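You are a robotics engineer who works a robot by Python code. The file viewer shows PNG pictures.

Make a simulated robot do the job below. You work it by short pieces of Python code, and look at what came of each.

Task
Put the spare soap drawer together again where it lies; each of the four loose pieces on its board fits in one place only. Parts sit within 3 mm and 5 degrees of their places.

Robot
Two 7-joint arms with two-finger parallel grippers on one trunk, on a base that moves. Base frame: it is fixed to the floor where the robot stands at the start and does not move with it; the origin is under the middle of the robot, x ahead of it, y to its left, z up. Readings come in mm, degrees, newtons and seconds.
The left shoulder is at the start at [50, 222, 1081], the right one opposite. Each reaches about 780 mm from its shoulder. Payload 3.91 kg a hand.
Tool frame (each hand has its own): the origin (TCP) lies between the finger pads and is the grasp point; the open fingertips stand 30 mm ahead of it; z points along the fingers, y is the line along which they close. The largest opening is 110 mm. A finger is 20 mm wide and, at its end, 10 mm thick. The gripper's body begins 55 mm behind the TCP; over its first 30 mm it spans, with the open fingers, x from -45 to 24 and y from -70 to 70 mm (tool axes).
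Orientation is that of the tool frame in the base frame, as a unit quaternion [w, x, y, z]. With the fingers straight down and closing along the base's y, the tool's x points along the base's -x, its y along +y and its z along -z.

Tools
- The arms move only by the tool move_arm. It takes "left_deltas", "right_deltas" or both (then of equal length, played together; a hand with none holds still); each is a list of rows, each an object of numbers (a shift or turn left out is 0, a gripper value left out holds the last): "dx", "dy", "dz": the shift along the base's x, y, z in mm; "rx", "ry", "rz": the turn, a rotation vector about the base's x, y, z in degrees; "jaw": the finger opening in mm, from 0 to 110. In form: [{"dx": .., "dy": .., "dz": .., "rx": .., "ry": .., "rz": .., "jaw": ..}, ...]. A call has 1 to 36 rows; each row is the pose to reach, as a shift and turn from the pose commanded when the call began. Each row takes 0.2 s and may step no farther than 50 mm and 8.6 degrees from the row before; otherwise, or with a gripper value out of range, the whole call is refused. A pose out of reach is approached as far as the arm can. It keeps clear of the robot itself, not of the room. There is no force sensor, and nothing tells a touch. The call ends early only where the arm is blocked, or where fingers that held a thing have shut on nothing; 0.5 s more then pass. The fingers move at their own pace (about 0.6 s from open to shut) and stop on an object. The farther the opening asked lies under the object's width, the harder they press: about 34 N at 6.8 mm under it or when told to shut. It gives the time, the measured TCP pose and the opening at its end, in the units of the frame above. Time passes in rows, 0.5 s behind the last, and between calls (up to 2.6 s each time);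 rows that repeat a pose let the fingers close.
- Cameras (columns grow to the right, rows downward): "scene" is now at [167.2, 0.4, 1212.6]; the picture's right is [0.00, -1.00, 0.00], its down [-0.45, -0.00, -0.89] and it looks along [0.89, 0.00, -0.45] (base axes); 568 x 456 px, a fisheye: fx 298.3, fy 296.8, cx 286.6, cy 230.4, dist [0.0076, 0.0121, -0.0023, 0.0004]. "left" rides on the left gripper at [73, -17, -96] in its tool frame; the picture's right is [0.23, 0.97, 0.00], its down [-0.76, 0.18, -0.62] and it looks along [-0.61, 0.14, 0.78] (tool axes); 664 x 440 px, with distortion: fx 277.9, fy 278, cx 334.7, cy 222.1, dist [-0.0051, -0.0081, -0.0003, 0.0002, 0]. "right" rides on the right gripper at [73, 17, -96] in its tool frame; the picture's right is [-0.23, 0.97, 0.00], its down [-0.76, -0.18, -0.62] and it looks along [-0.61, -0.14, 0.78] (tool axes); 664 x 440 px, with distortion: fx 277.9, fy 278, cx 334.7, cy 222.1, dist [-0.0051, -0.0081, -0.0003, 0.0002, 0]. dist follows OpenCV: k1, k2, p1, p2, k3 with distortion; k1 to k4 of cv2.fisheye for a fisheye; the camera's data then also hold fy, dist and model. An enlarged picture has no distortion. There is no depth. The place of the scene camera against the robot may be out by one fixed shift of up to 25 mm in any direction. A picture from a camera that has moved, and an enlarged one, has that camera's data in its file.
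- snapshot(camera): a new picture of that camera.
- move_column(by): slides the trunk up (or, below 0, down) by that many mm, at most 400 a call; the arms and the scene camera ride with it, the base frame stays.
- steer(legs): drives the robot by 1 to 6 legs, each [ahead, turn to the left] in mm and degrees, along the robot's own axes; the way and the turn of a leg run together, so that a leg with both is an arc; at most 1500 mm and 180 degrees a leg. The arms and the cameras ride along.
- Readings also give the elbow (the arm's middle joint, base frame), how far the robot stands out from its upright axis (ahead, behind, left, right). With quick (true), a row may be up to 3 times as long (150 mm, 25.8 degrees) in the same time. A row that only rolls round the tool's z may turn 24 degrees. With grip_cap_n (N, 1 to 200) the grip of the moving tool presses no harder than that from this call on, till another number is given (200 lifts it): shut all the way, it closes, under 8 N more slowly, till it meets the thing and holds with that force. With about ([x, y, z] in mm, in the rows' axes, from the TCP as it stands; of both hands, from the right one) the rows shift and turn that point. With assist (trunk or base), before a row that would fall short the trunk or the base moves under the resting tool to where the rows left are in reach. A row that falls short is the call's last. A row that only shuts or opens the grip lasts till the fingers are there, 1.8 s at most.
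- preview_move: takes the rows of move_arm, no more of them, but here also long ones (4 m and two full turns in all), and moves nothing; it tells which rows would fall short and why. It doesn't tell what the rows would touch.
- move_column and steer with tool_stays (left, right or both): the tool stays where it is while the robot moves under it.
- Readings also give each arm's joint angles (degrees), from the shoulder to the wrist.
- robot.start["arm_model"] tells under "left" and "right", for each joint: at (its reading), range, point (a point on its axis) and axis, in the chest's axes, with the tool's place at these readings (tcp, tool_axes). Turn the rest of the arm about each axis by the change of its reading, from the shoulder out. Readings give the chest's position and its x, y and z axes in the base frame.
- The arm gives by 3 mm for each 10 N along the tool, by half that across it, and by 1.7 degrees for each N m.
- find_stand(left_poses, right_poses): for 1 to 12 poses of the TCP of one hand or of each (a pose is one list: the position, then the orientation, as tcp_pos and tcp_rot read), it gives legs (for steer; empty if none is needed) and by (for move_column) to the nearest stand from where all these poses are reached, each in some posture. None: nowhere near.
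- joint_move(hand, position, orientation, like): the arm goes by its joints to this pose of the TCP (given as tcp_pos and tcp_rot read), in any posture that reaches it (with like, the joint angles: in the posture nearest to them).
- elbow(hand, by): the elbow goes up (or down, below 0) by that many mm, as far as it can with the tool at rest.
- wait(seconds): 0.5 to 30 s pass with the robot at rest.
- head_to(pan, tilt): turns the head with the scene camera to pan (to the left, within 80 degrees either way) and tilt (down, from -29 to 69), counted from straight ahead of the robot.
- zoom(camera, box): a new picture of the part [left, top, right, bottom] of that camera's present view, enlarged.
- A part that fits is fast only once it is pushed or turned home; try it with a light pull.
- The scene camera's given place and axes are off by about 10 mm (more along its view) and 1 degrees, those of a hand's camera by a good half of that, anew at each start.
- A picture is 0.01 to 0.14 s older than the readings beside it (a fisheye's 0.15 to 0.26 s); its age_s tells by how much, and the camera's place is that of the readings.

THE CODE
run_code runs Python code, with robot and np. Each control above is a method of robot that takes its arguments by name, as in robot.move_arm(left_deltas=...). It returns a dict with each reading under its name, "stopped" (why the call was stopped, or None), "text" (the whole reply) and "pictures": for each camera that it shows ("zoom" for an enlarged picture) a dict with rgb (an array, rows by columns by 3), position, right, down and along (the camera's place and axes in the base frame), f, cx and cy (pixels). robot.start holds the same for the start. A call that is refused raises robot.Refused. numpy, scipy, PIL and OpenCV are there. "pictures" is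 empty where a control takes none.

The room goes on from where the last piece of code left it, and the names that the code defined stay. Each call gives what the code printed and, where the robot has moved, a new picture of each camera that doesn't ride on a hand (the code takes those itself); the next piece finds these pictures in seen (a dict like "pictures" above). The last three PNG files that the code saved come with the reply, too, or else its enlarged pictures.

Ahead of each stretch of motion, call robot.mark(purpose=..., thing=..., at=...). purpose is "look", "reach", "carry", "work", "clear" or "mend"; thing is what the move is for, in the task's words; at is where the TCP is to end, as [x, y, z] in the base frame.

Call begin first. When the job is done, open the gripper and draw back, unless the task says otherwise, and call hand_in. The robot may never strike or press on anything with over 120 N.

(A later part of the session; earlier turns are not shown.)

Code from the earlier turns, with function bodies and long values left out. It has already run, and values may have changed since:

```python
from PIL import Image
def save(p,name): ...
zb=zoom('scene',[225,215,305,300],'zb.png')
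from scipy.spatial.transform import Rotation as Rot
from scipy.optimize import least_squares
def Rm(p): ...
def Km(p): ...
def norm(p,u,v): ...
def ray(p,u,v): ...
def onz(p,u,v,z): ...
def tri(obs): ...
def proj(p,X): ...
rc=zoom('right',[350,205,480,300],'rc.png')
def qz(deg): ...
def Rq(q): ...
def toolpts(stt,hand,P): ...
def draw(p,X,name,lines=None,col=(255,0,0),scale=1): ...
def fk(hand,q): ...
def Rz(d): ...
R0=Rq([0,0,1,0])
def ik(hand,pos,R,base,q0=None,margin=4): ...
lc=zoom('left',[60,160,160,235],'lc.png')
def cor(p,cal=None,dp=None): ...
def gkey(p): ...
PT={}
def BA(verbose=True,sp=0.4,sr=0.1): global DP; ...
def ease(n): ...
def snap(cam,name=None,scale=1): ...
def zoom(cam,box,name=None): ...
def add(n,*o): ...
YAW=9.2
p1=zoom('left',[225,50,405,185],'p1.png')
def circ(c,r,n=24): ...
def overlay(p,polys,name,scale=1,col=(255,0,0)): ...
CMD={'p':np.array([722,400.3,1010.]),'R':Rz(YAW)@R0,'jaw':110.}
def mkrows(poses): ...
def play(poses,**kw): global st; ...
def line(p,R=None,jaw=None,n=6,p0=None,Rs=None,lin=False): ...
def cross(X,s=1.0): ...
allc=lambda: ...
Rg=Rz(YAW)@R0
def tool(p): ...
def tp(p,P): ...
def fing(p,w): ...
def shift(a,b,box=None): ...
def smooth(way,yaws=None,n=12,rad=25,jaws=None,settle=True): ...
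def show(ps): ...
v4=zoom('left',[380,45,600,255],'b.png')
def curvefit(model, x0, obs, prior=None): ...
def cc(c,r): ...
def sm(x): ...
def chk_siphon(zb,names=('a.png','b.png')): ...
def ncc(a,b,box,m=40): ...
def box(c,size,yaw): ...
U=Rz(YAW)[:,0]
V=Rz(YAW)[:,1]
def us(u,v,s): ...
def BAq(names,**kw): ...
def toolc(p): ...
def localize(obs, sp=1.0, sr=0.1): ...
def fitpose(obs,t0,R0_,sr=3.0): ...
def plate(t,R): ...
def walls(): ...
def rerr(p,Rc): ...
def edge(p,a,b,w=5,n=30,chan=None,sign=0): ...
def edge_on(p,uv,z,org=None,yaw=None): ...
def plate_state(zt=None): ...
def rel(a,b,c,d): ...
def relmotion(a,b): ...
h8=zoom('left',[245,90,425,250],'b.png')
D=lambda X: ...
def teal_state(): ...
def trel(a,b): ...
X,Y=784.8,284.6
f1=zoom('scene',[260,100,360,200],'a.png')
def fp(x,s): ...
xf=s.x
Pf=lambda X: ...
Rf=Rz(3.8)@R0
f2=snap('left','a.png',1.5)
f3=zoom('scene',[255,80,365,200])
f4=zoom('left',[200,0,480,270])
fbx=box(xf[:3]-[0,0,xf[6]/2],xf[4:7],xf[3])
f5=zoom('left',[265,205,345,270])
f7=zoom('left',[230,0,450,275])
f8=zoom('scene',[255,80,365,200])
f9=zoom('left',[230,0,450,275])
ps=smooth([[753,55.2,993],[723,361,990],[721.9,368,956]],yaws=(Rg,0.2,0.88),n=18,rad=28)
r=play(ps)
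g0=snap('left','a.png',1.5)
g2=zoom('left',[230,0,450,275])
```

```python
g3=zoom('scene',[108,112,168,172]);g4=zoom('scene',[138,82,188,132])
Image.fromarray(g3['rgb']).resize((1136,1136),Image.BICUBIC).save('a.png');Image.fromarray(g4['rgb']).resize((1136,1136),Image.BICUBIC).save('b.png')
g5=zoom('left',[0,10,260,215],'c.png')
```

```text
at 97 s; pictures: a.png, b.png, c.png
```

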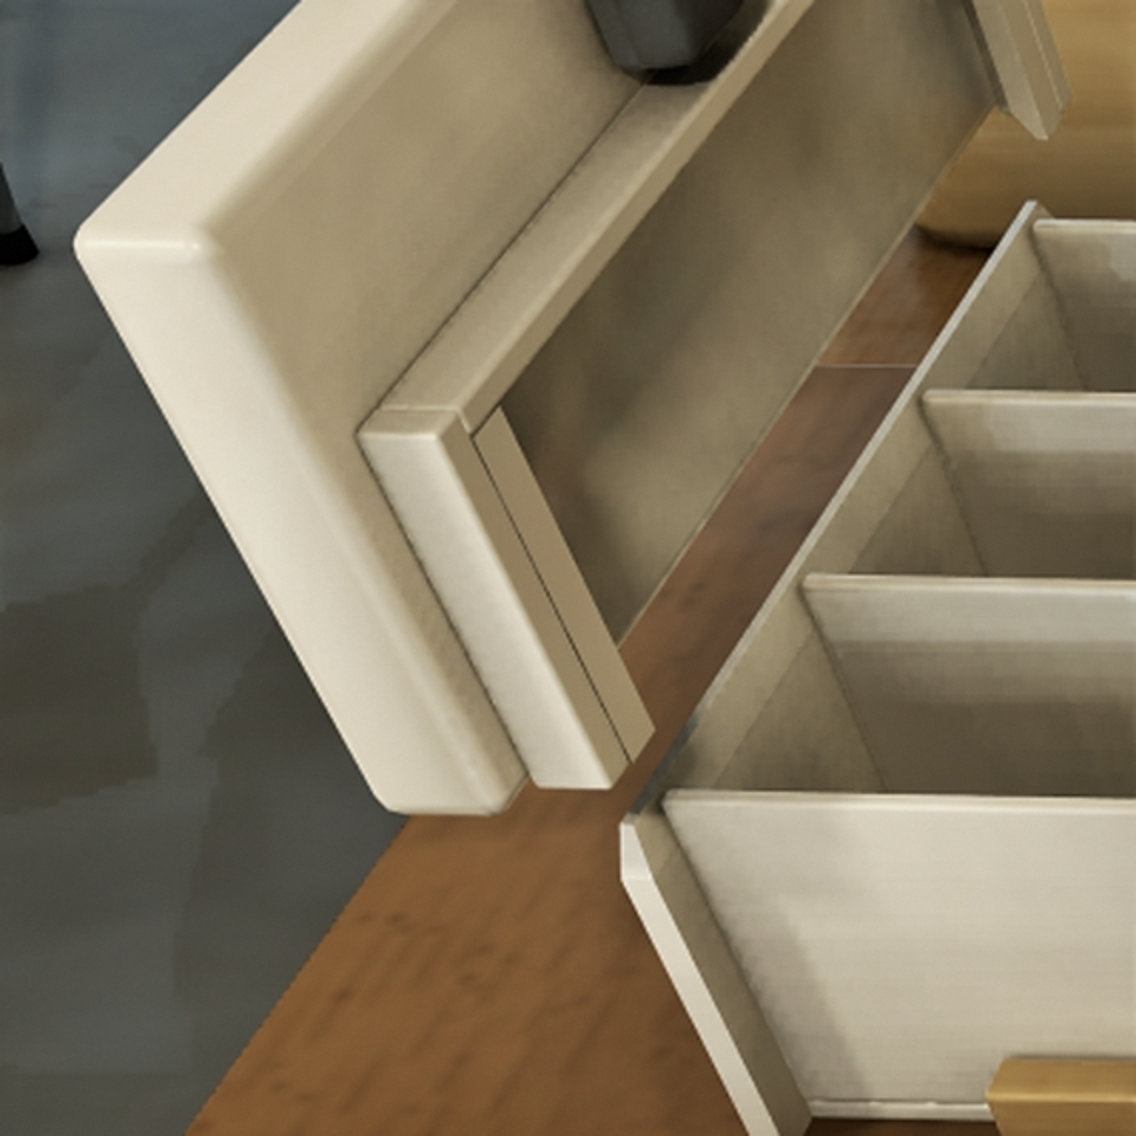

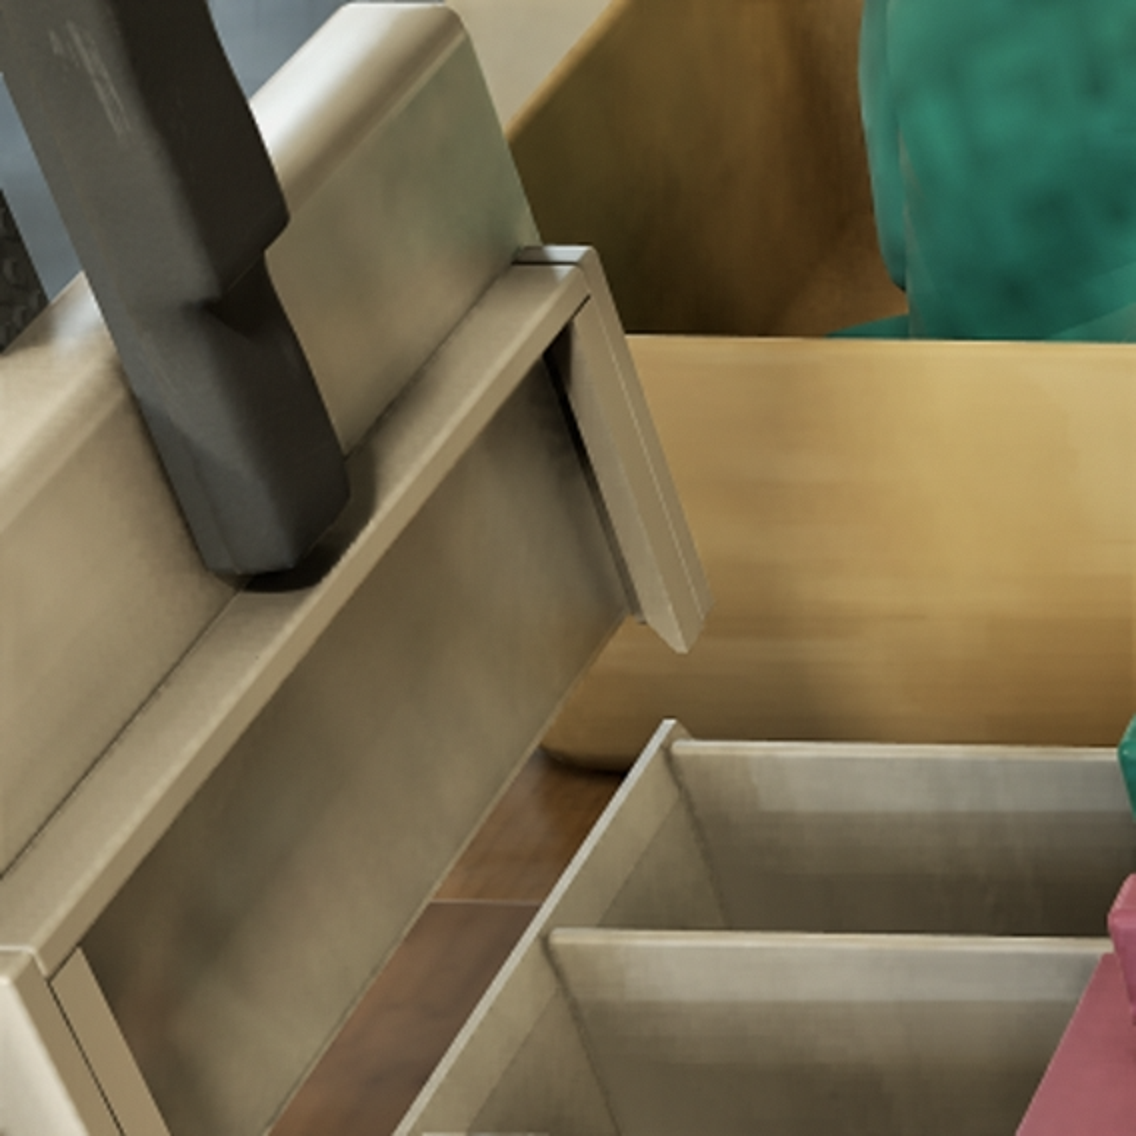

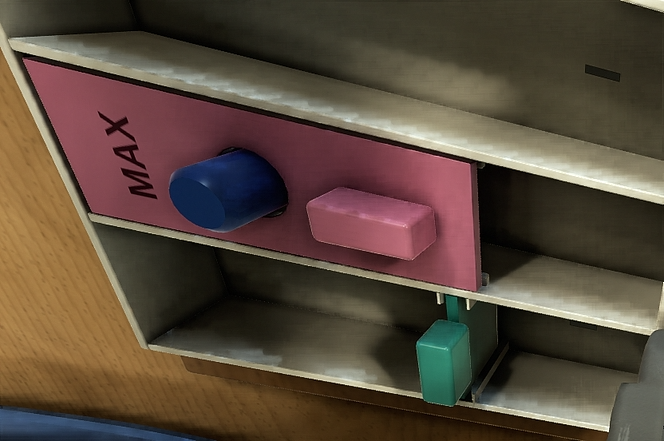

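```python
localize([(g5,10,45,'w1R'),(g5,90,218,'w2R'),(g5,149,347,'w3R'),(g5,438,305,'ribNR'),(g5,467,311,'ribNL')])
localize([(g3,*us(664,795,2),'w0F'),(g3,*us(804,578,2),'w1F'),(g3,*us(924,394,2),'w2F'),(g3,*us(1035,222,2),'w3F'),(g4,*us(672,743,2),'w3F'),(g4,*us(552,932,2),'w2F')])
localize([(f2,*us(792,133,1.5),'w0R'),(f2,*us(730,252,1.5),'w1R'),(f2,*us(686,334,1.5),'w2R'),(f4,*us(957,219,1.5),'w0R'),(f4,*us(853,415,1.5),'w1R'),(f4,*us(783,547,1.5),'w2R'),(f4,*us(727,651,1.5),'w3R')])
CH_T=[(f5,226,182,(1,0,1,0)),(f5,296,193,(1,0,0,0)),(f5,232,149,(0,1,1,0)),(f1,307,431,(-1,0,1,0)),(f1,277,430,(-1,0,0,0)),(f1,296,540,(-1,0,1,1)),(f1,330,135,(1,0,1,0)),(f1,307,420,(0,-1,1,0)),(rc,161,184,(-1,0,1,0)),(rc,145,95,(-1,0,1,1)),(lc,195,182,(-1,0,1,0)),(lc,311,92,(-1,0,1,1)),(zb,330,382,(-1,0,1,0)),(zb,332,499,(-1,0,1,1)),(zb,323,115,(1,0,1,0))]
CH_H=[(g3,*us(357,433,2),(-1,0,0,0)),(g3,*us(439,434,2),(-1,0,1,0)),(g3,*us(533,787,2),(-1,0,0,1)),(g3,*us(613,790,2),(-1,0,1,1)),(g3,*us(378,408,2),(0,-1,0,0)),(g3,*us(633,761,2),(0,-1,1,1)),
(g4,*us(593,246,2),(1,0,1,0)),(g4,*us(526,245,2),(1,0,0,0)),(g4,*us(513,263,2),(0,1,0,0)),(g4,*us(713,607,2),(1,0,1,1))]
def chp(dm,s): return np.array([s[0]*dm[0]+s[1]*dm[1],-s[2]*dm[2],-s[3]*dm[3]])
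def lres(q,A,B,uv):
    a,b=proj(q,[A,B]);d=(b-a)/np.linalg.norm(b-a);return (uv-a)@np.array([-d[1],d[0]])
eb=edge(f9,(311,5),(272,250),n=6,w=4)      # in-hand edge is the same in f9 and g2
eb2=edge(g2,(311,5),(272,250),n=6,w=4);print((eb2-eb)[:,0])
ef=edge(f9,(436,5),(358,260),n=6,w=4);ef2=edge(g2,(436,5),(358,260),n=6,w=4);print((ef2-ef)[:,0])
et=edge(f4,us(470,8,1.5),us(381,530,1.5),n=6,w=4)
def f(x):
    dm=x[:4];tT=x[4:7];RT=Rz(x[7]);tH=x[8:11];RH=Rz(YAW)@Rot.from_rotvec(np.radians(x[11:14])).as_matrix()
    r=[(proj(cor(p),tT+RT@chp(dm,s))[0]-[u,v])*(0.3 if p in () else 0.6) for p,u,v,s in CH_T]+[proj(cor(p),tH+RH@chp(dm,s))[0]-[u,v] for p,u,v,s in CH_H]
    r.append(lres(cor(g2),tH+RH@[-60,-dm[2],0],tH+RH@[0,-dm[2],0],eb));r.append(lres(cor(f4),tT+RT@[-60,-dm[2],0],tT+RT@[60,-dm[2],0],et))
    return np.concatenate(r)
s=least_squares(f,[88,84,9.5,45,754,47,844,3.8,723,360,919,0,0,0],loss='soft_l1');xc=s.x
print(xc,'\nsd',np.sqrt(np.diag(np.linalg.inv(s.jac.T@s.jac))),'\n',s.fun.round(1))
print('channel origin in drawer frame',D(xc[8:11]),'tool',D(toolc(g2)[0]))
RH=Rz(YAW)@Rot.from_rotvec(np.radians(xc[11:14])).as_matrix()
for sg in [(0,-1,0,1),(0,1,0,1)]: print(D(xc[8:11]+RH@chp(xc,sg)))
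def on_v(p,u,v,vv):
    o,d=ray(cor(p),u,v);return D(o+d*(vv-(o-PT['stem'])@V)/(d@V))
def on_u(p,u,v,uu):
    o,d=ray(cor(p),u,v);return D(o+d*(uu-(o-PT['stem'])@U)/(d@U))
print('flange near end',on_u(g3,*us(621,877,2),-83),on_u(g3,*us(647,877,2),-83),'top',D(tri([(cor(g3),*us(621,824,2)),(cor(v4),514.5,50)])[0]),'far top',D(tri([(cor(g4),*us(665,720,2)),(cor(h8),568,301),(cor(p1),210,415)])[0]))
print('lip',on_u(g4,*us(686,653,2),78.5),on_u(g4,*us(678,653,2),78.5),on_u(g4,*us(642,620,2),78.5))
```

```text
loc left [-0.57 -0.88 -0.12 -0.07  0.01  0.03] res [ 0.1  0.8 -0.7  0.3 -0.   0.5 -0.1 -1.1  0.5 -1.2]
loc scene [ 0.2   0.   -0.37 -0.02  0.01  0.05] res [ 1.2 -0.4  0.3  0.2 -0.  -0.4 -0.4  0.1  0.   0.2 -1.1  0.4]
loc left [-0.94  0.91  0.46  0.04 -0.    0.05] res [-0.4  0.3  0.4 -0.1  0.3  0.8 -0.7  0.   1.4 -1.7  0.2  0.3 -0.1  0.6]
[0.49 0.25 0.25 1.23 0.25 0.  ]
[ 0.    0.    0.    0.   -0.24  0.  ]
[ 88.54  82.96   9.15  45.66 753.89  47.13 844.36   3.98 722.92 360.12 920.51   0.24  -0.2   -0.36] 
sd [0.2  0.27 0.17 0.18 0.34 0.17 0.36 0.07 0.31 0.25 0.17 0.32 0.08 0.11] 
 [-0.1 -0.3 -0.3  0.3 -0.4  0.4 -0.4 -0.4 -0.1 -1.1 -0.7 -0.6 -0.8  1.3  0.1 -0.6 -1.1 -6.3 -0.1 -0.2  0.1 -1.8  0.3 -1.3  0.6 -1.   0.6 -0.5 -0.3
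  1.   0.1 -0.1  0.   0.5  1.8  0.1 -0.4 -0.4  0.4 -0.7 -1.5  0.6  1.5  0.3 -0.9 -0.1 -1.9  0.1  0.6 -0.3  0.4  0.2 -0.  -0.2 -0.2 -0.4 -0.3  0.
  0.1  0.3  0.4  0.5]
channel origin in drawer frame [ -0.21 144.14 920.51] tool [ -0.1  152.73 954.96]
[-83.02 144.85 874.57]
[ 82.91 143.8  875.14]
flange near end [-83.   143.91 857.85] [-83.   140.63 857.93] top [-80.19 142.64 863.73] far top [ 80.79 143.52 862.94]
lip [ 78.5  135.89 873.49] [ 78.5  136.97 873.47] [ 78.5  140.3  877.84]
at 97 s; pictures: none, as the robot has not moved
```

```python
Rh=Rz(YAW+0.28)@Rot.from_euler('y',0.15,degrees=True).as_matrix()@R0
X,Y=722.2,368.3
r=play([([X,Y,z],Rh,None) for z in (953.5,949,944.5,940.5,937,934.6,934)])
def front_state():
    a=zoom('scene',[100,75,205,190],'a.png');b=zoom('left',[230,0,450,275],'b.png');print(tool(b)[0],rerr(b,CMD['R']));return a,b
g6,g7=front_state()
```

```text
t 98.9 cmd [722.2 368.3 934. ] meas [722.6, 366.7, 932.8] err [ 0.4 -1.6 -1.2] rot err [ 0.13 -0.02 -0.08] w 15.2 q [90.1, 59.8, -81.4, 65.9, 86.4, -98.1, 25.2] chest [149.2, 0.1, 1081.5]
[722.75 369.59 933.58] [ 0.1  -0.03  0.02]
at 99 s; pictures: scene, a.png, b.png
```

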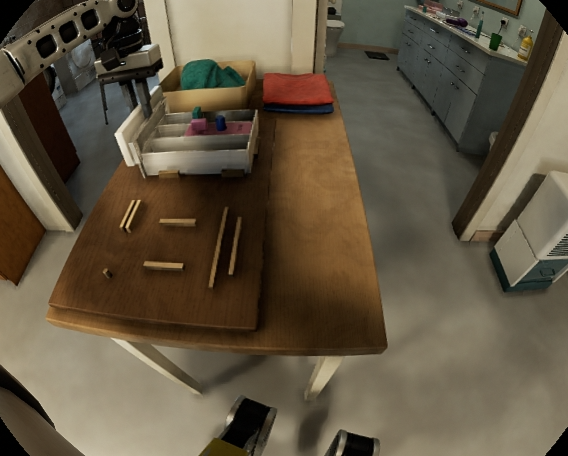

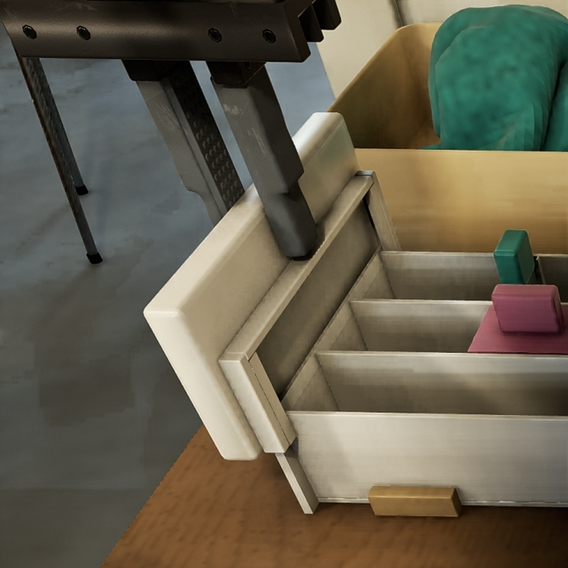

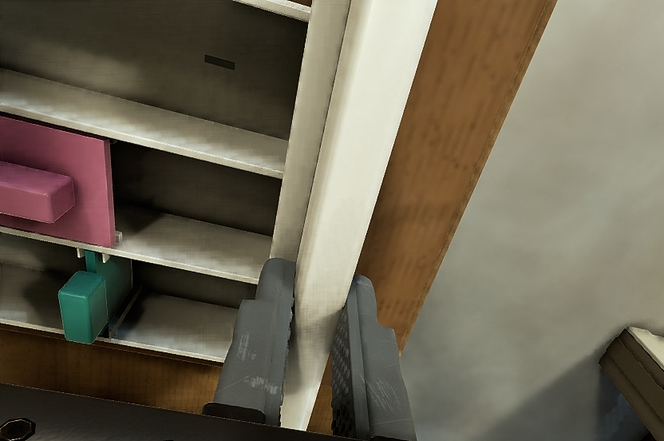

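```python
robot.mark(purpose='work',thing='press the white front panel home on the flange',at=[X,Y,892])
r=play([([X,Y,z],Rh,None) for z in (929,921,913,907,903,899.5,896,893.5,892.3,892)])
g8,g9=front_state()
def chan_top(p,u,v): return on_u(p,u,v,-88.4)
print(chan_top(g6,219,359))
```

```text
t 100.9 cmd [722.2 368.3 892. ] meas [721.7, 367.5, 902.2] err [-0.5 -0.8 10.2] rot err [ 0.02 -0.15 -0.19] w 15.2 q [87.8, 60.1, -84.4, 66.1, 87.6, -93.1, 25.2] chest [145.9, -1.1, 1081.4]
[721.41 368.12 902.49] [-0.01 -0.07 -0.15]
[-88.4  143.49 899.03]
at 101 s; pictures: scene, a.png, b.png
```

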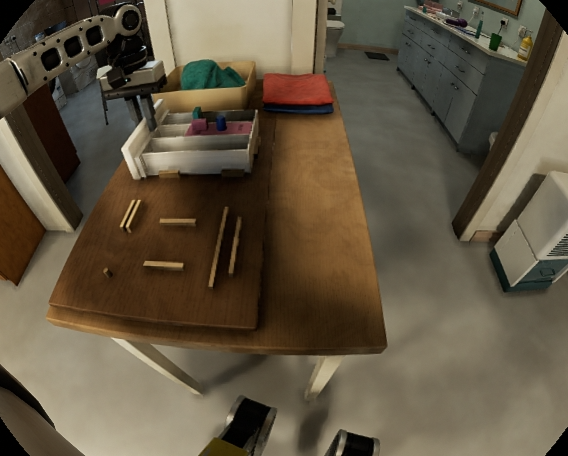

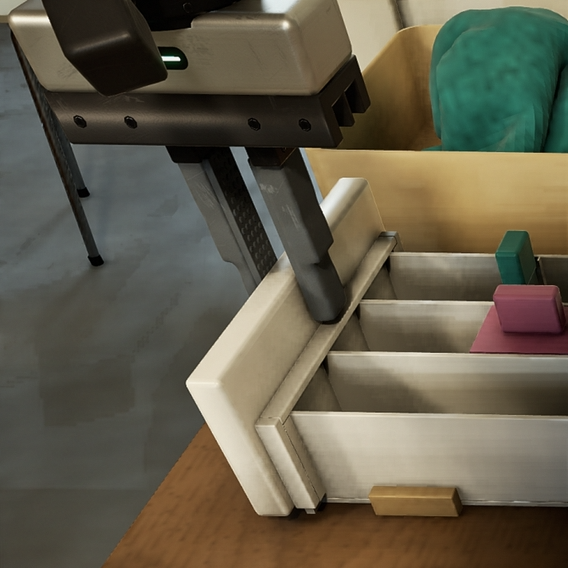

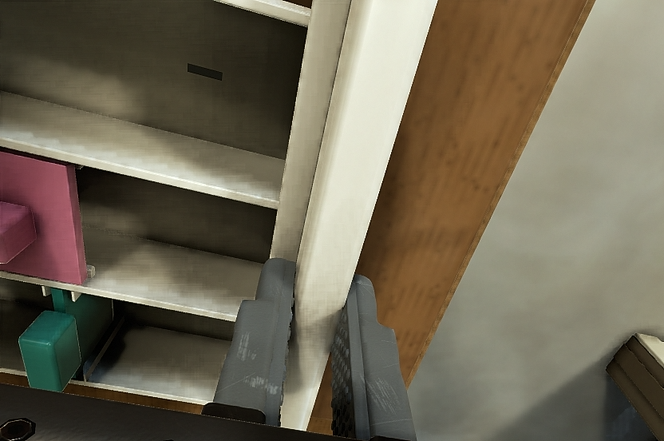

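```python
g10=zoom('scene',[125,135,175,185]);Image.fromarray(g10['rgb']).resize((1136,1136),Image.BICUBIC).save('c.png')
print(chan_top(g8,255,425))
def frel(a,b): print('mark',ncc(a,b,[175,52,235,92],20),'pink corner',ncc(a,b,[55,245,110,305],20),'wall',ncc(a,b,[230,170,275,215],20))
robot.mark(purpose='work',thing='light pull on the white front panel to check it holds',at=[X,Y,905])
X,Y=721.9,368.1
r=play([([X,Y,z],Rh,None) for z in (894.5,897,899,900.3,901)])
g11,g12=front_state();frel(g9,g12)
r=play([([X,Y,z],Rh,None) for z in (901.4,901.7,902,902.4,903,903.7,904.3,904.5)],grip_cap_n=2)
g13,g14=front_state();frel(g9,g14)
for p in (g11,g13): print('drawer',ncc(g8,p,[490,225,565,335],14),'panel',ncc(g8,p,[180,365,290,440],14),'cleat',ncc(g8,p,[365,480,470,520],14),'hand',ncc(g8,p,[235,90,320,140],14))
```

```text
[-88.4  143.05 867.18]
t 102.0 cmd [721.9 368.1 901. ] meas [721.7, 367.4, 903.1] err [-0.2 -0.7  2.1] rot err [ 0.02 -0.15 -0.19] w 15.2 q [87.9, 60.3, -84.2, 66.5, 87.5, -93.2, 25.2] chest [147.9, 0.4, 1080.3]
[723.07 368.62 902.57] [-0.04 -0.14 -0.21]
mark [-0.4  -0.63  0.97] pink corner [ 0.39 -0.46  0.96] wall [ 2.07 -0.13  0.99]
t 103.8 cmd [721.9 368.1 904.5] meas [721.9, 368.0, 904.9] err [ 0.  -0.1  0.4] rot err [-0.09 -0.16 -0.19] w 16.0 q [88.0, 60.6, -84.0, 67.1, 87.5, -93.5, 25.5] chest [148.3, 0.7, 1080.4]
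[721.42 367.95 905.84] [-0.04 -0.12 -0.17]
mark [1.11 0.92 0.98] pink corner [ 2.72 -1.93  0.98] wall [ 0.31 -1.04  0.99]
drawer [-1.09 -1.72  0.98] panel [-2.26 -1.77  0.99] cleat [-1.32 -0.94  0.99] hand [-2.53 -3.16  0.98]
drawer [-1.03 -2.09  0.98] panel [-5.63 -6.18  0.99] cleat [-1.25 -0.98  0.99] hand [-5.5  -8.78  0.98]
at 104 s; pictures: scene, c.png, a.png, b.png
```

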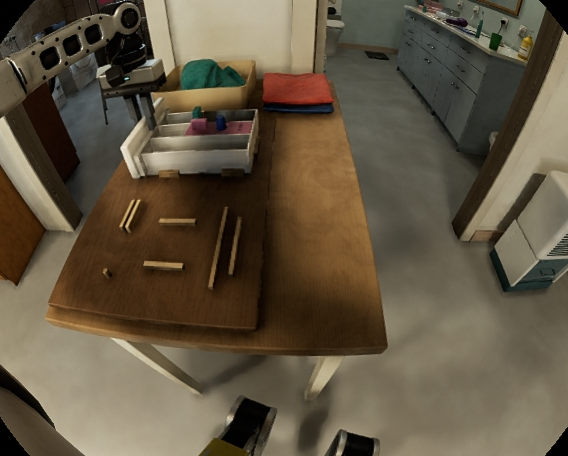

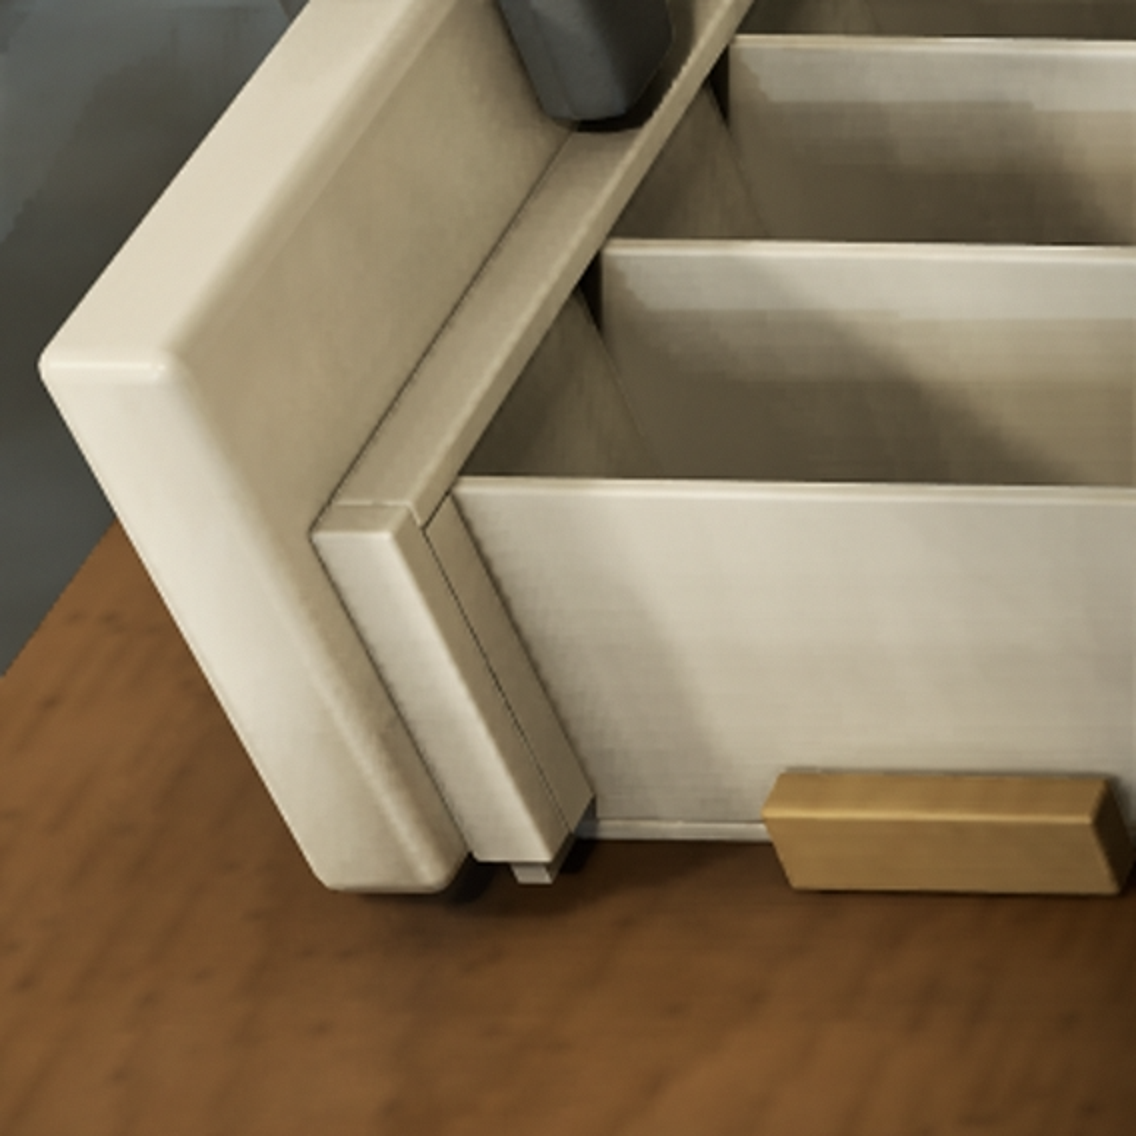

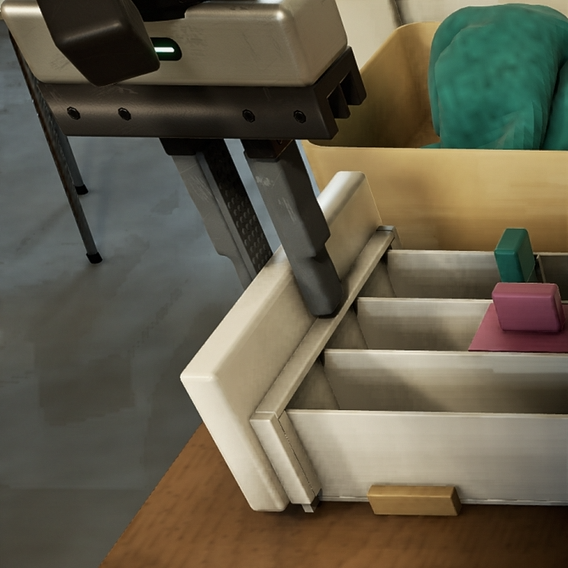

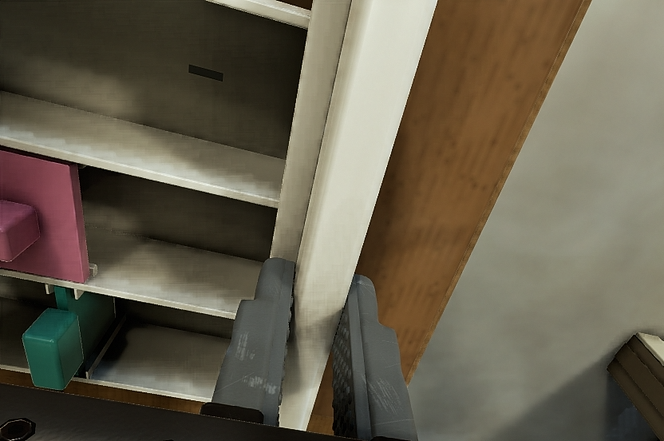

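```python
X,Y=722.1,368.2
robot.mark(purpose='mend',thing='lift the white front panel clear and press it home again',at=[X,Y,889])
r=play([([X,Y,z],Rh,0) for z in (906.5,912,924,937,945,947.3,947.4)],grip_cap_n=200)
g15=zoom('scene',[108,112,168,172]);g16=zoom('scene',[138,82,188,132]);g17=zoom('left',[0,10,260,215],'b.png')
Image.fromarray(np.hstack([g15['rgb'],g16['rgb']])).save('a.png')
def track(a,b,u,v,n,h=14,m=12):
    pa=proj(cor(a),PT[n])[0];pb=proj(cor(b),PT[n])[0];off=np.round(pb-pa).astype(int)
    bb={'rgb':np.roll(b['rgb'],(-off[1],-off[0]),(0,1))};u0,v0=int(u),int(v)
    d=ncc(a,bb,[max(0,u0-h),max(0,v0-h),u0+h,v0+h],m);return (b,u+off[0]+d[0],v+off[1]+d[1],n)
localize([track(g5,g17,u,v,n) for u,v,n in [(90,218,'w2R'),(149,347,'w3R'),(438,305,'ribNR'),(467,311,'ribNL')]])
print(D(toolc(g17)[0]),D(toolc(g5)[0]),rerr(g17,Rh))
```

```text
t 105.5 cmd [722.1 368.2 947.4] meas [720.7, 367.9, 947.3] err [-1.4 -0.3 -0.1] rot err [-0.09 -0.16 -0.19] w 15.3 q [92.2, 59.8, -82.0, 66.0, 87.0, -99.5, 25.1] chest [148.3, 0.7, 1080.4]
loc left [-0.69  0.24 -0.   -0.02  0.01  0.03] res [-0.4  0.5 -0.   0.6  0.1 -0.6  0.6 -0.7]
[ -1.33 152.2  946.39] [ -0.1  152.73 954.96] [-0.12 -0.12 -0.22]
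at 106 s; pictures: scene, b.png, a.png
```

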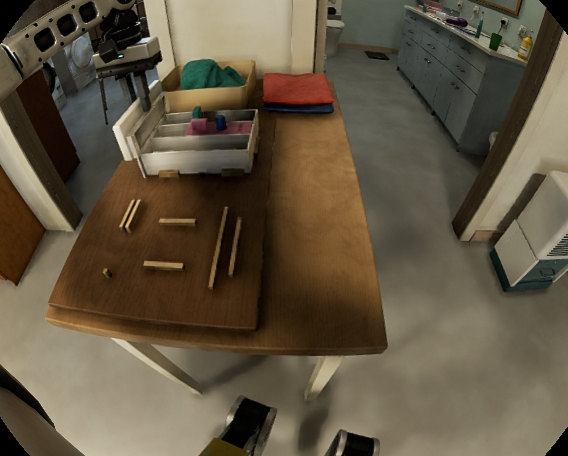

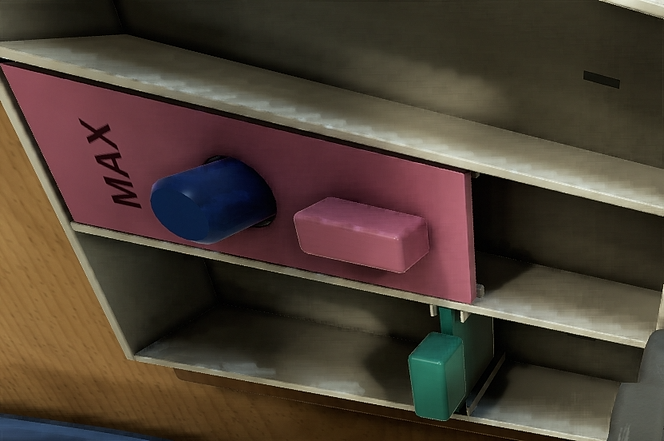

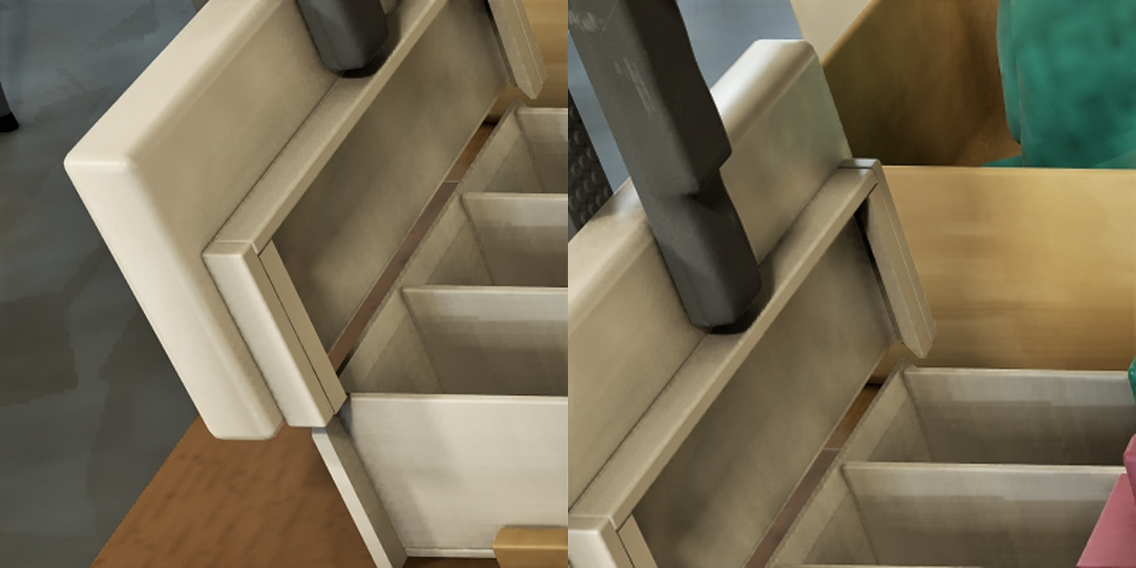

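```python
X,Y=723.2,368.8
robot.mark(purpose='work',thing='press the white front panel home on the flange',at=[X,Y,889])
r=play([([X,Y,z],Rh,None) for z in (946.8,944.5,941,937.5,935)])
assert r['left_tcp_pos'][2]<938
X,Y=722.7,368.5
r=play([([X,Y,z],Rh,None) for z in (929,920,911,905,900.5,896,892,889.6,889)])
g18,g19=front_state();frel(g9,g19)
print('drawer',ncc(g8,g18,[490,225,565,335],14),'panel',ncc(g8,g18,[180,365,290,440],14),'cleat',ncc(g8,g18,[365,480,470,520],14))
```

```text
t 106.9 cmd [723.2 368.8 935. ] meas [722.6, 368.7, 934.8] err [-0.6 -0.1 -0.2] rot err [-0.13  0.3  -0.19] w 15.3 q [90.8, 59.5, -82.1, 65.1, 87.0, -98.3, 24.5] chest [148.1, 0.6, 1080.4]
t 108.9 cmd [722.7 368.5 889. ] meas [721.6, 368.3, 901.9] err [-1.1 -0.2 12.9] rot err [-0.54 -0.31 -0.3 ] w 15.3 q [88.2, 60.2, -85.0, 65.6, 88.4, -92.6, 24.4] chest [147.4, -0.7, 1081.4]
[722.21 368.87 902.37] [-0.6  -0.18 -0.24]
mark [-0.92 -0.92  0.99] pink corner [-1.37 -1.7   0.97] wall [-0.76 -1.01  0.99]
drawer [0.49 0.05 0.99] panel [-1.81 -1.01  0.99] cleat [ 0.82 -0.22  0.99]
at 109 s; pictures: scene, a.png, b.png
```

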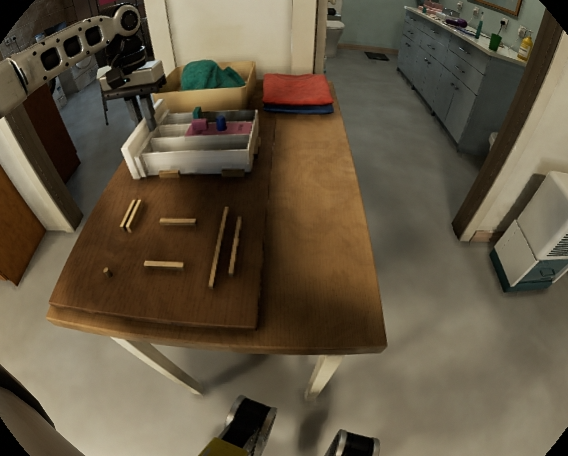

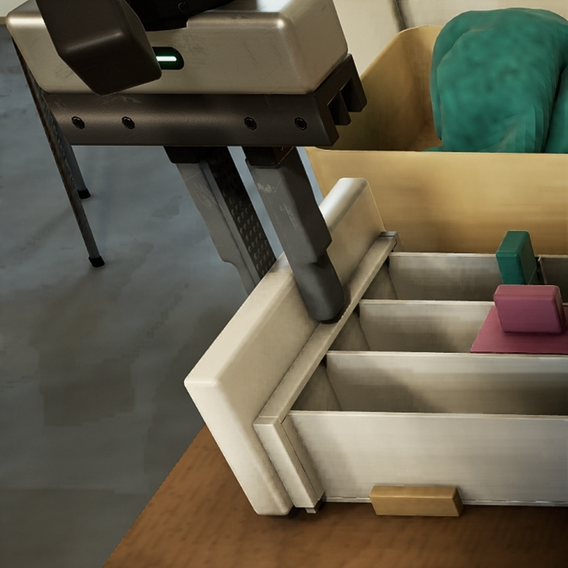

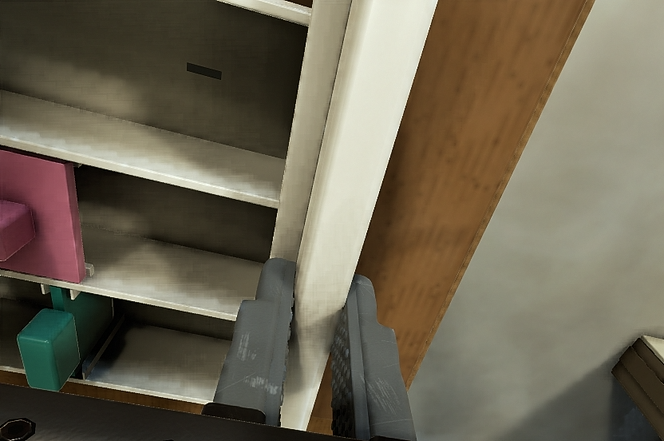

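```python
robot.mark(purpose='clear',thing='white front panel',at=[722.3,368.3,901])
X,Y=722.3,368.3
r=play([([X,Y,z],Rh,None) for z in (892.5,896,898.8,900.4,901)])
g20,g21=front_state();frel(g19,g21)
print('drawer',ncc(g18,g20,[490,225,565,335],14),'panel',ncc(g18,g20,[180,365,290,440],14),'cleat',ncc(g18,g20,[365,480,470,520],14))
```

```text
t 110.0 cmd [722.3 368.3 901. ] meas [720.9, 368.1, 902.3] err [-1.4 -0.2  1.3] rot err [-0.31 -0.29 -0.3 ] w 15.3 q [88.4, 60.4, -84.9, 66.4, 87.9, -93.0, 25.0] chest [149.0, 0.7, 1080.4]
[722.03 367.77 901.51] [-0.22 -0.13 -0.25]
mark [-0.29  0.02  0.99] pink corner [0.15 0.79 0.98] wall [-0.33  0.08  1.  ]
drawer [-1.62 -2.64  0.97] panel [-2.6  -2.33  0.99] cleat [-1.87 -1.3   0.98]
at 110 s; pictures: scene, a.png, b.png
```

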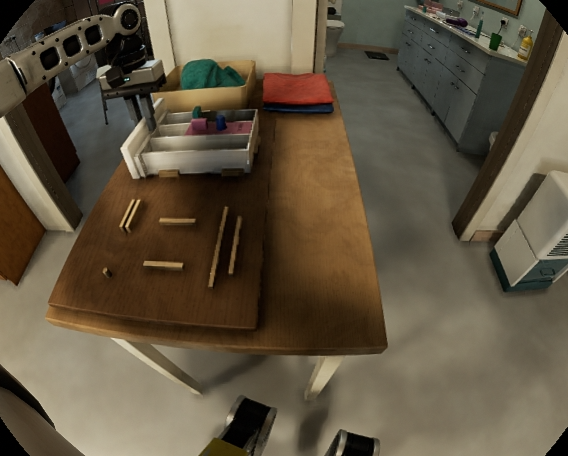

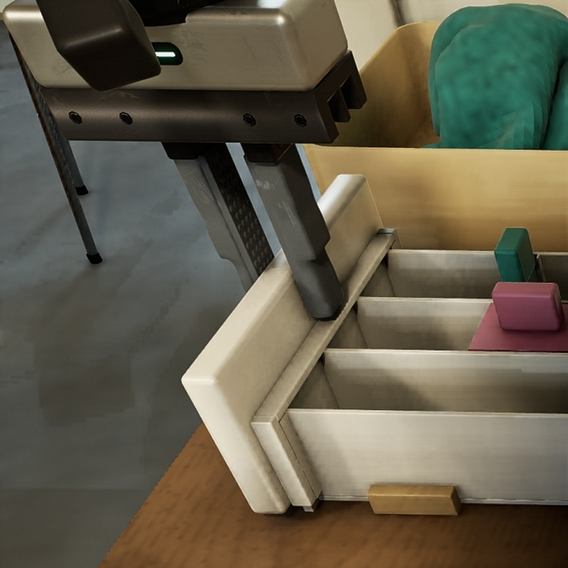

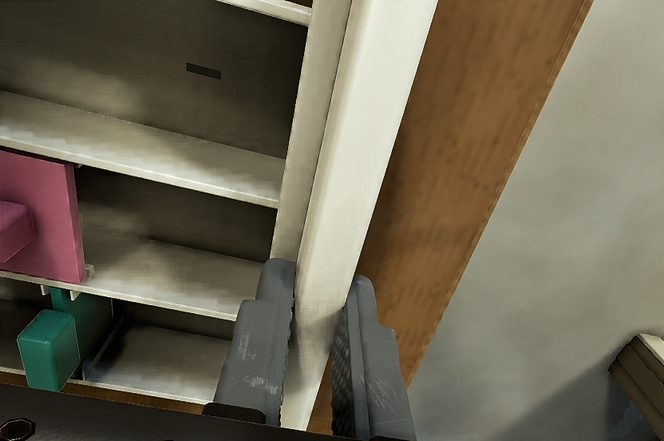

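```python
robot.mark(purpose='clear',thing='white front panel and the soap drawer',at=[685,335,1020])
ps=[([X,Y,901],Rh,50)]+smooth([[X,Y,960],[685,335,1020]],n=9,rad=25,jaws=(110,0.45))
r=play(ps)
e0=snap('left');y1=zoom('left',[70,10,440,250],'a.png');y2=zoom('scene',[110,90,270,195]);Image.fromarray(y2['rgb']).resize((1022,1022),Image.BICUBIC).save('b.png')
Image.fromarray(y1['rgb']).resize((1328,882),Image.BICUBIC).save('a.png')
```

```text
t 112.6 cmd [ 685.  335. 1020.] meas [685.2, 334.7, 1019.4] err [ 0.2 -0.3 -0.6] rot err [-0.12  0.19  0.28] w 109.8 q [99.3, 61.7, -78.4, 76.8, 90.2, -110.4, 35.2] chest [149.3, 0.8, 1080.6]
at 113 s; pictures: scene, b.png, a.png
```

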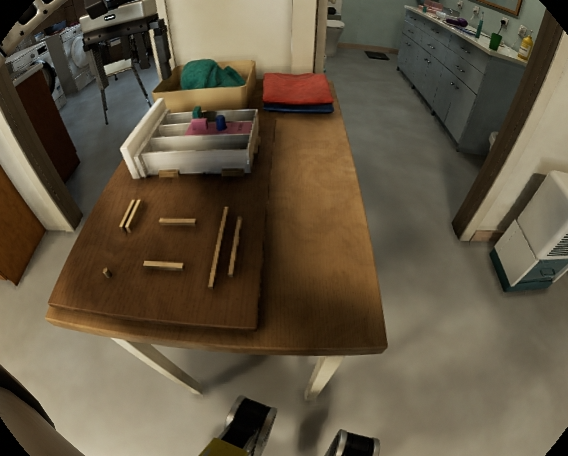

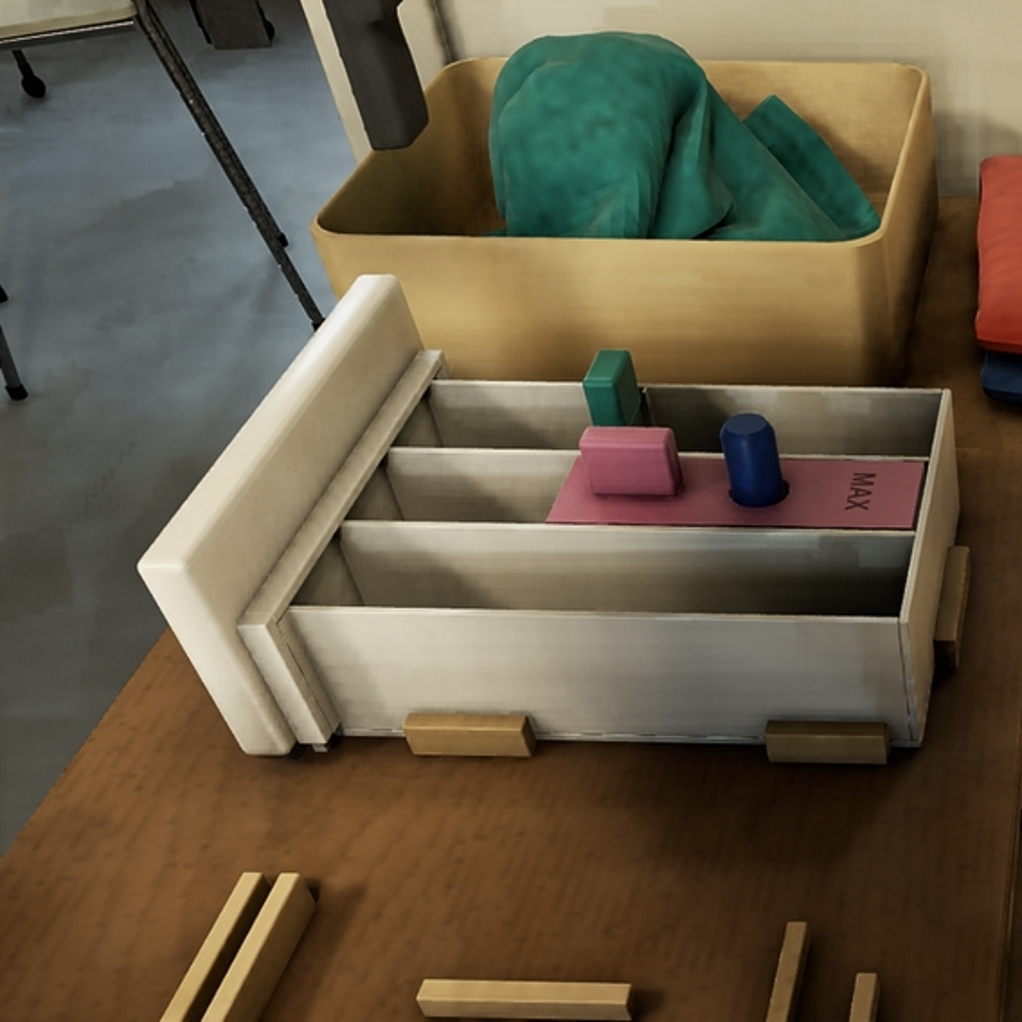

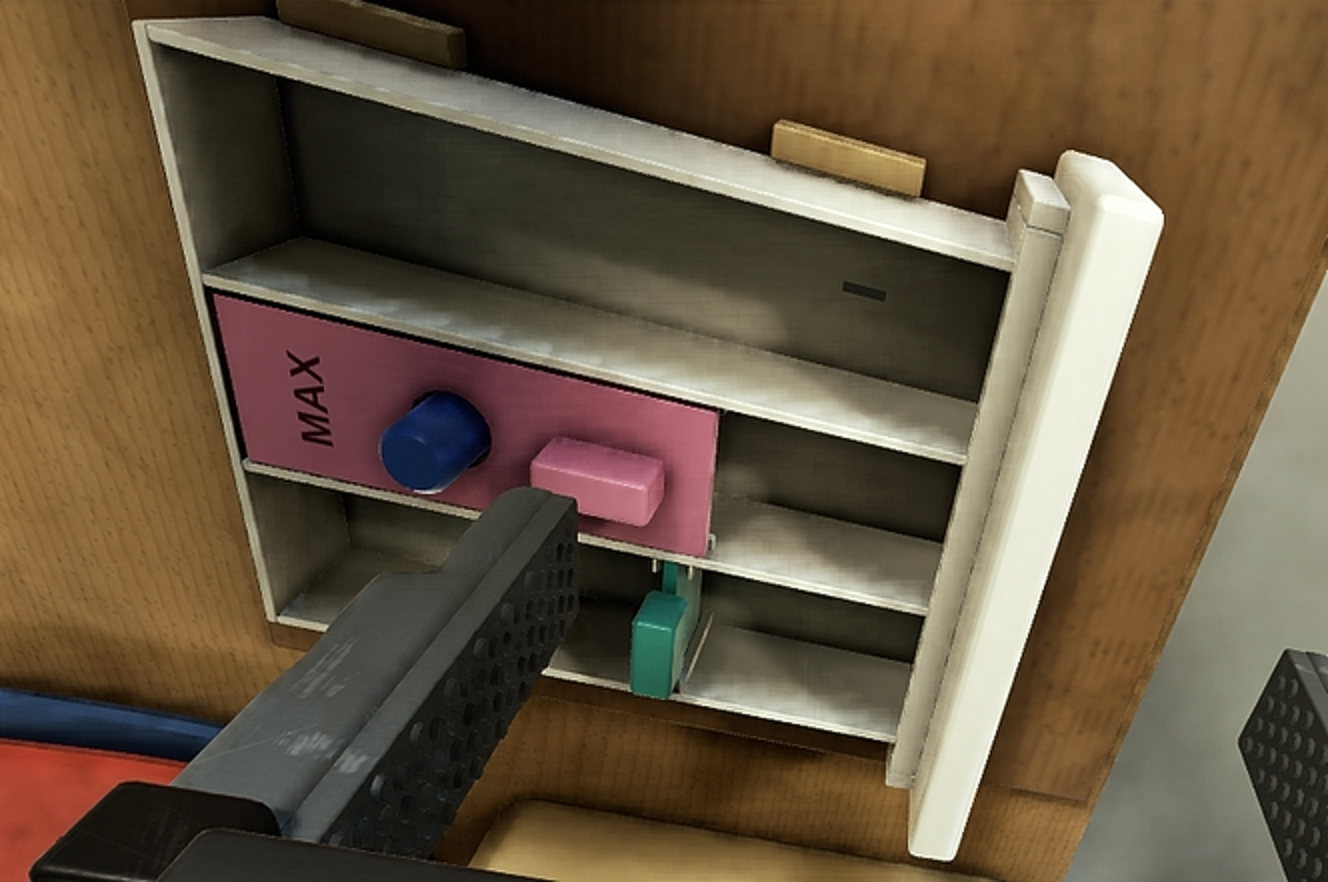

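```python
A=lambda u,v:(y1,*us(u,v,2));B=lambda u,v:(y2,*us(u,v,1022/568))
localize([(*A(148,34),'w0R'),(*A(204,280),'w1R'),(*A(244,465),'w2R'),(*A(279,619),'w3R'),(*A(654,571),'ribNR'),(*A(690,579),'ribNL')])
localize([(*B(899,620),'w0R'),(*B(914,532),'w1R'),(*B(927,458),'w2R'),(*B(942,390),'w3R')])
def T2(a,b): X_,e=tri([(cor(a[0]),a[1],a[2]),(cor(b[0]),b[1],b[2])]);return D(X_),e.max().round(2)
for n,a,b in [('siphon top',A(412,464),B(746,424)),('plate rear near',A(213,293),B(911,529)),('plate front near',A(716,410),B(546,521)),('teal knob top',A(652,662),B(604,367)),
 ('channel near top',A(1069,208),B(237,627)),('channel near bottom back',A(1019,169),B(327,744)),('channel near top back',A(1030,201),B(271,627)),('channel far top back',A(886,784),B(441,351)),('panel far top front',A(953,863),B(359,274))]: print(n,*T2(a,b))
```

```text
loc left [ 0.36  1.13 -0.03  0.04 -0.01  0.05] res [-0.3 -0.   0.2 -0.1  0.5  0.4 -0.1  0.2  0.2  0.1  0.1 -0.1]
loc scene [-0.06  0.   -0.18 -0.01  0.02  0.  ] res [ 0.  -0.5 -0.1  0.5  0.5  0.1 -0.4  0.1]
siphon top [  0.58  -0.3  887.62] 0.02
plate rear near [-20.87 -55.39 863.  ] 0.03
plate front near [-21.21  68.03 863.37] 0.43
teal knob top [ 48.68  59.64 882.62] 0.26
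channel near top [-88.47 144.6  866.53] 0.1
channel near bottom back [-88.38 134.56 821.39] 0.22
channel near top back [-87.42 135.17 865.87] 0.48
channel far top back [ 90.67 136.18 866.93] 0.1
panel far top front [ 98.79 161.61 891.45] 0.22
at 113 s; pictures: none, as the robot has not moved
```

Request:
hand_in()

```text
Handed in.
```

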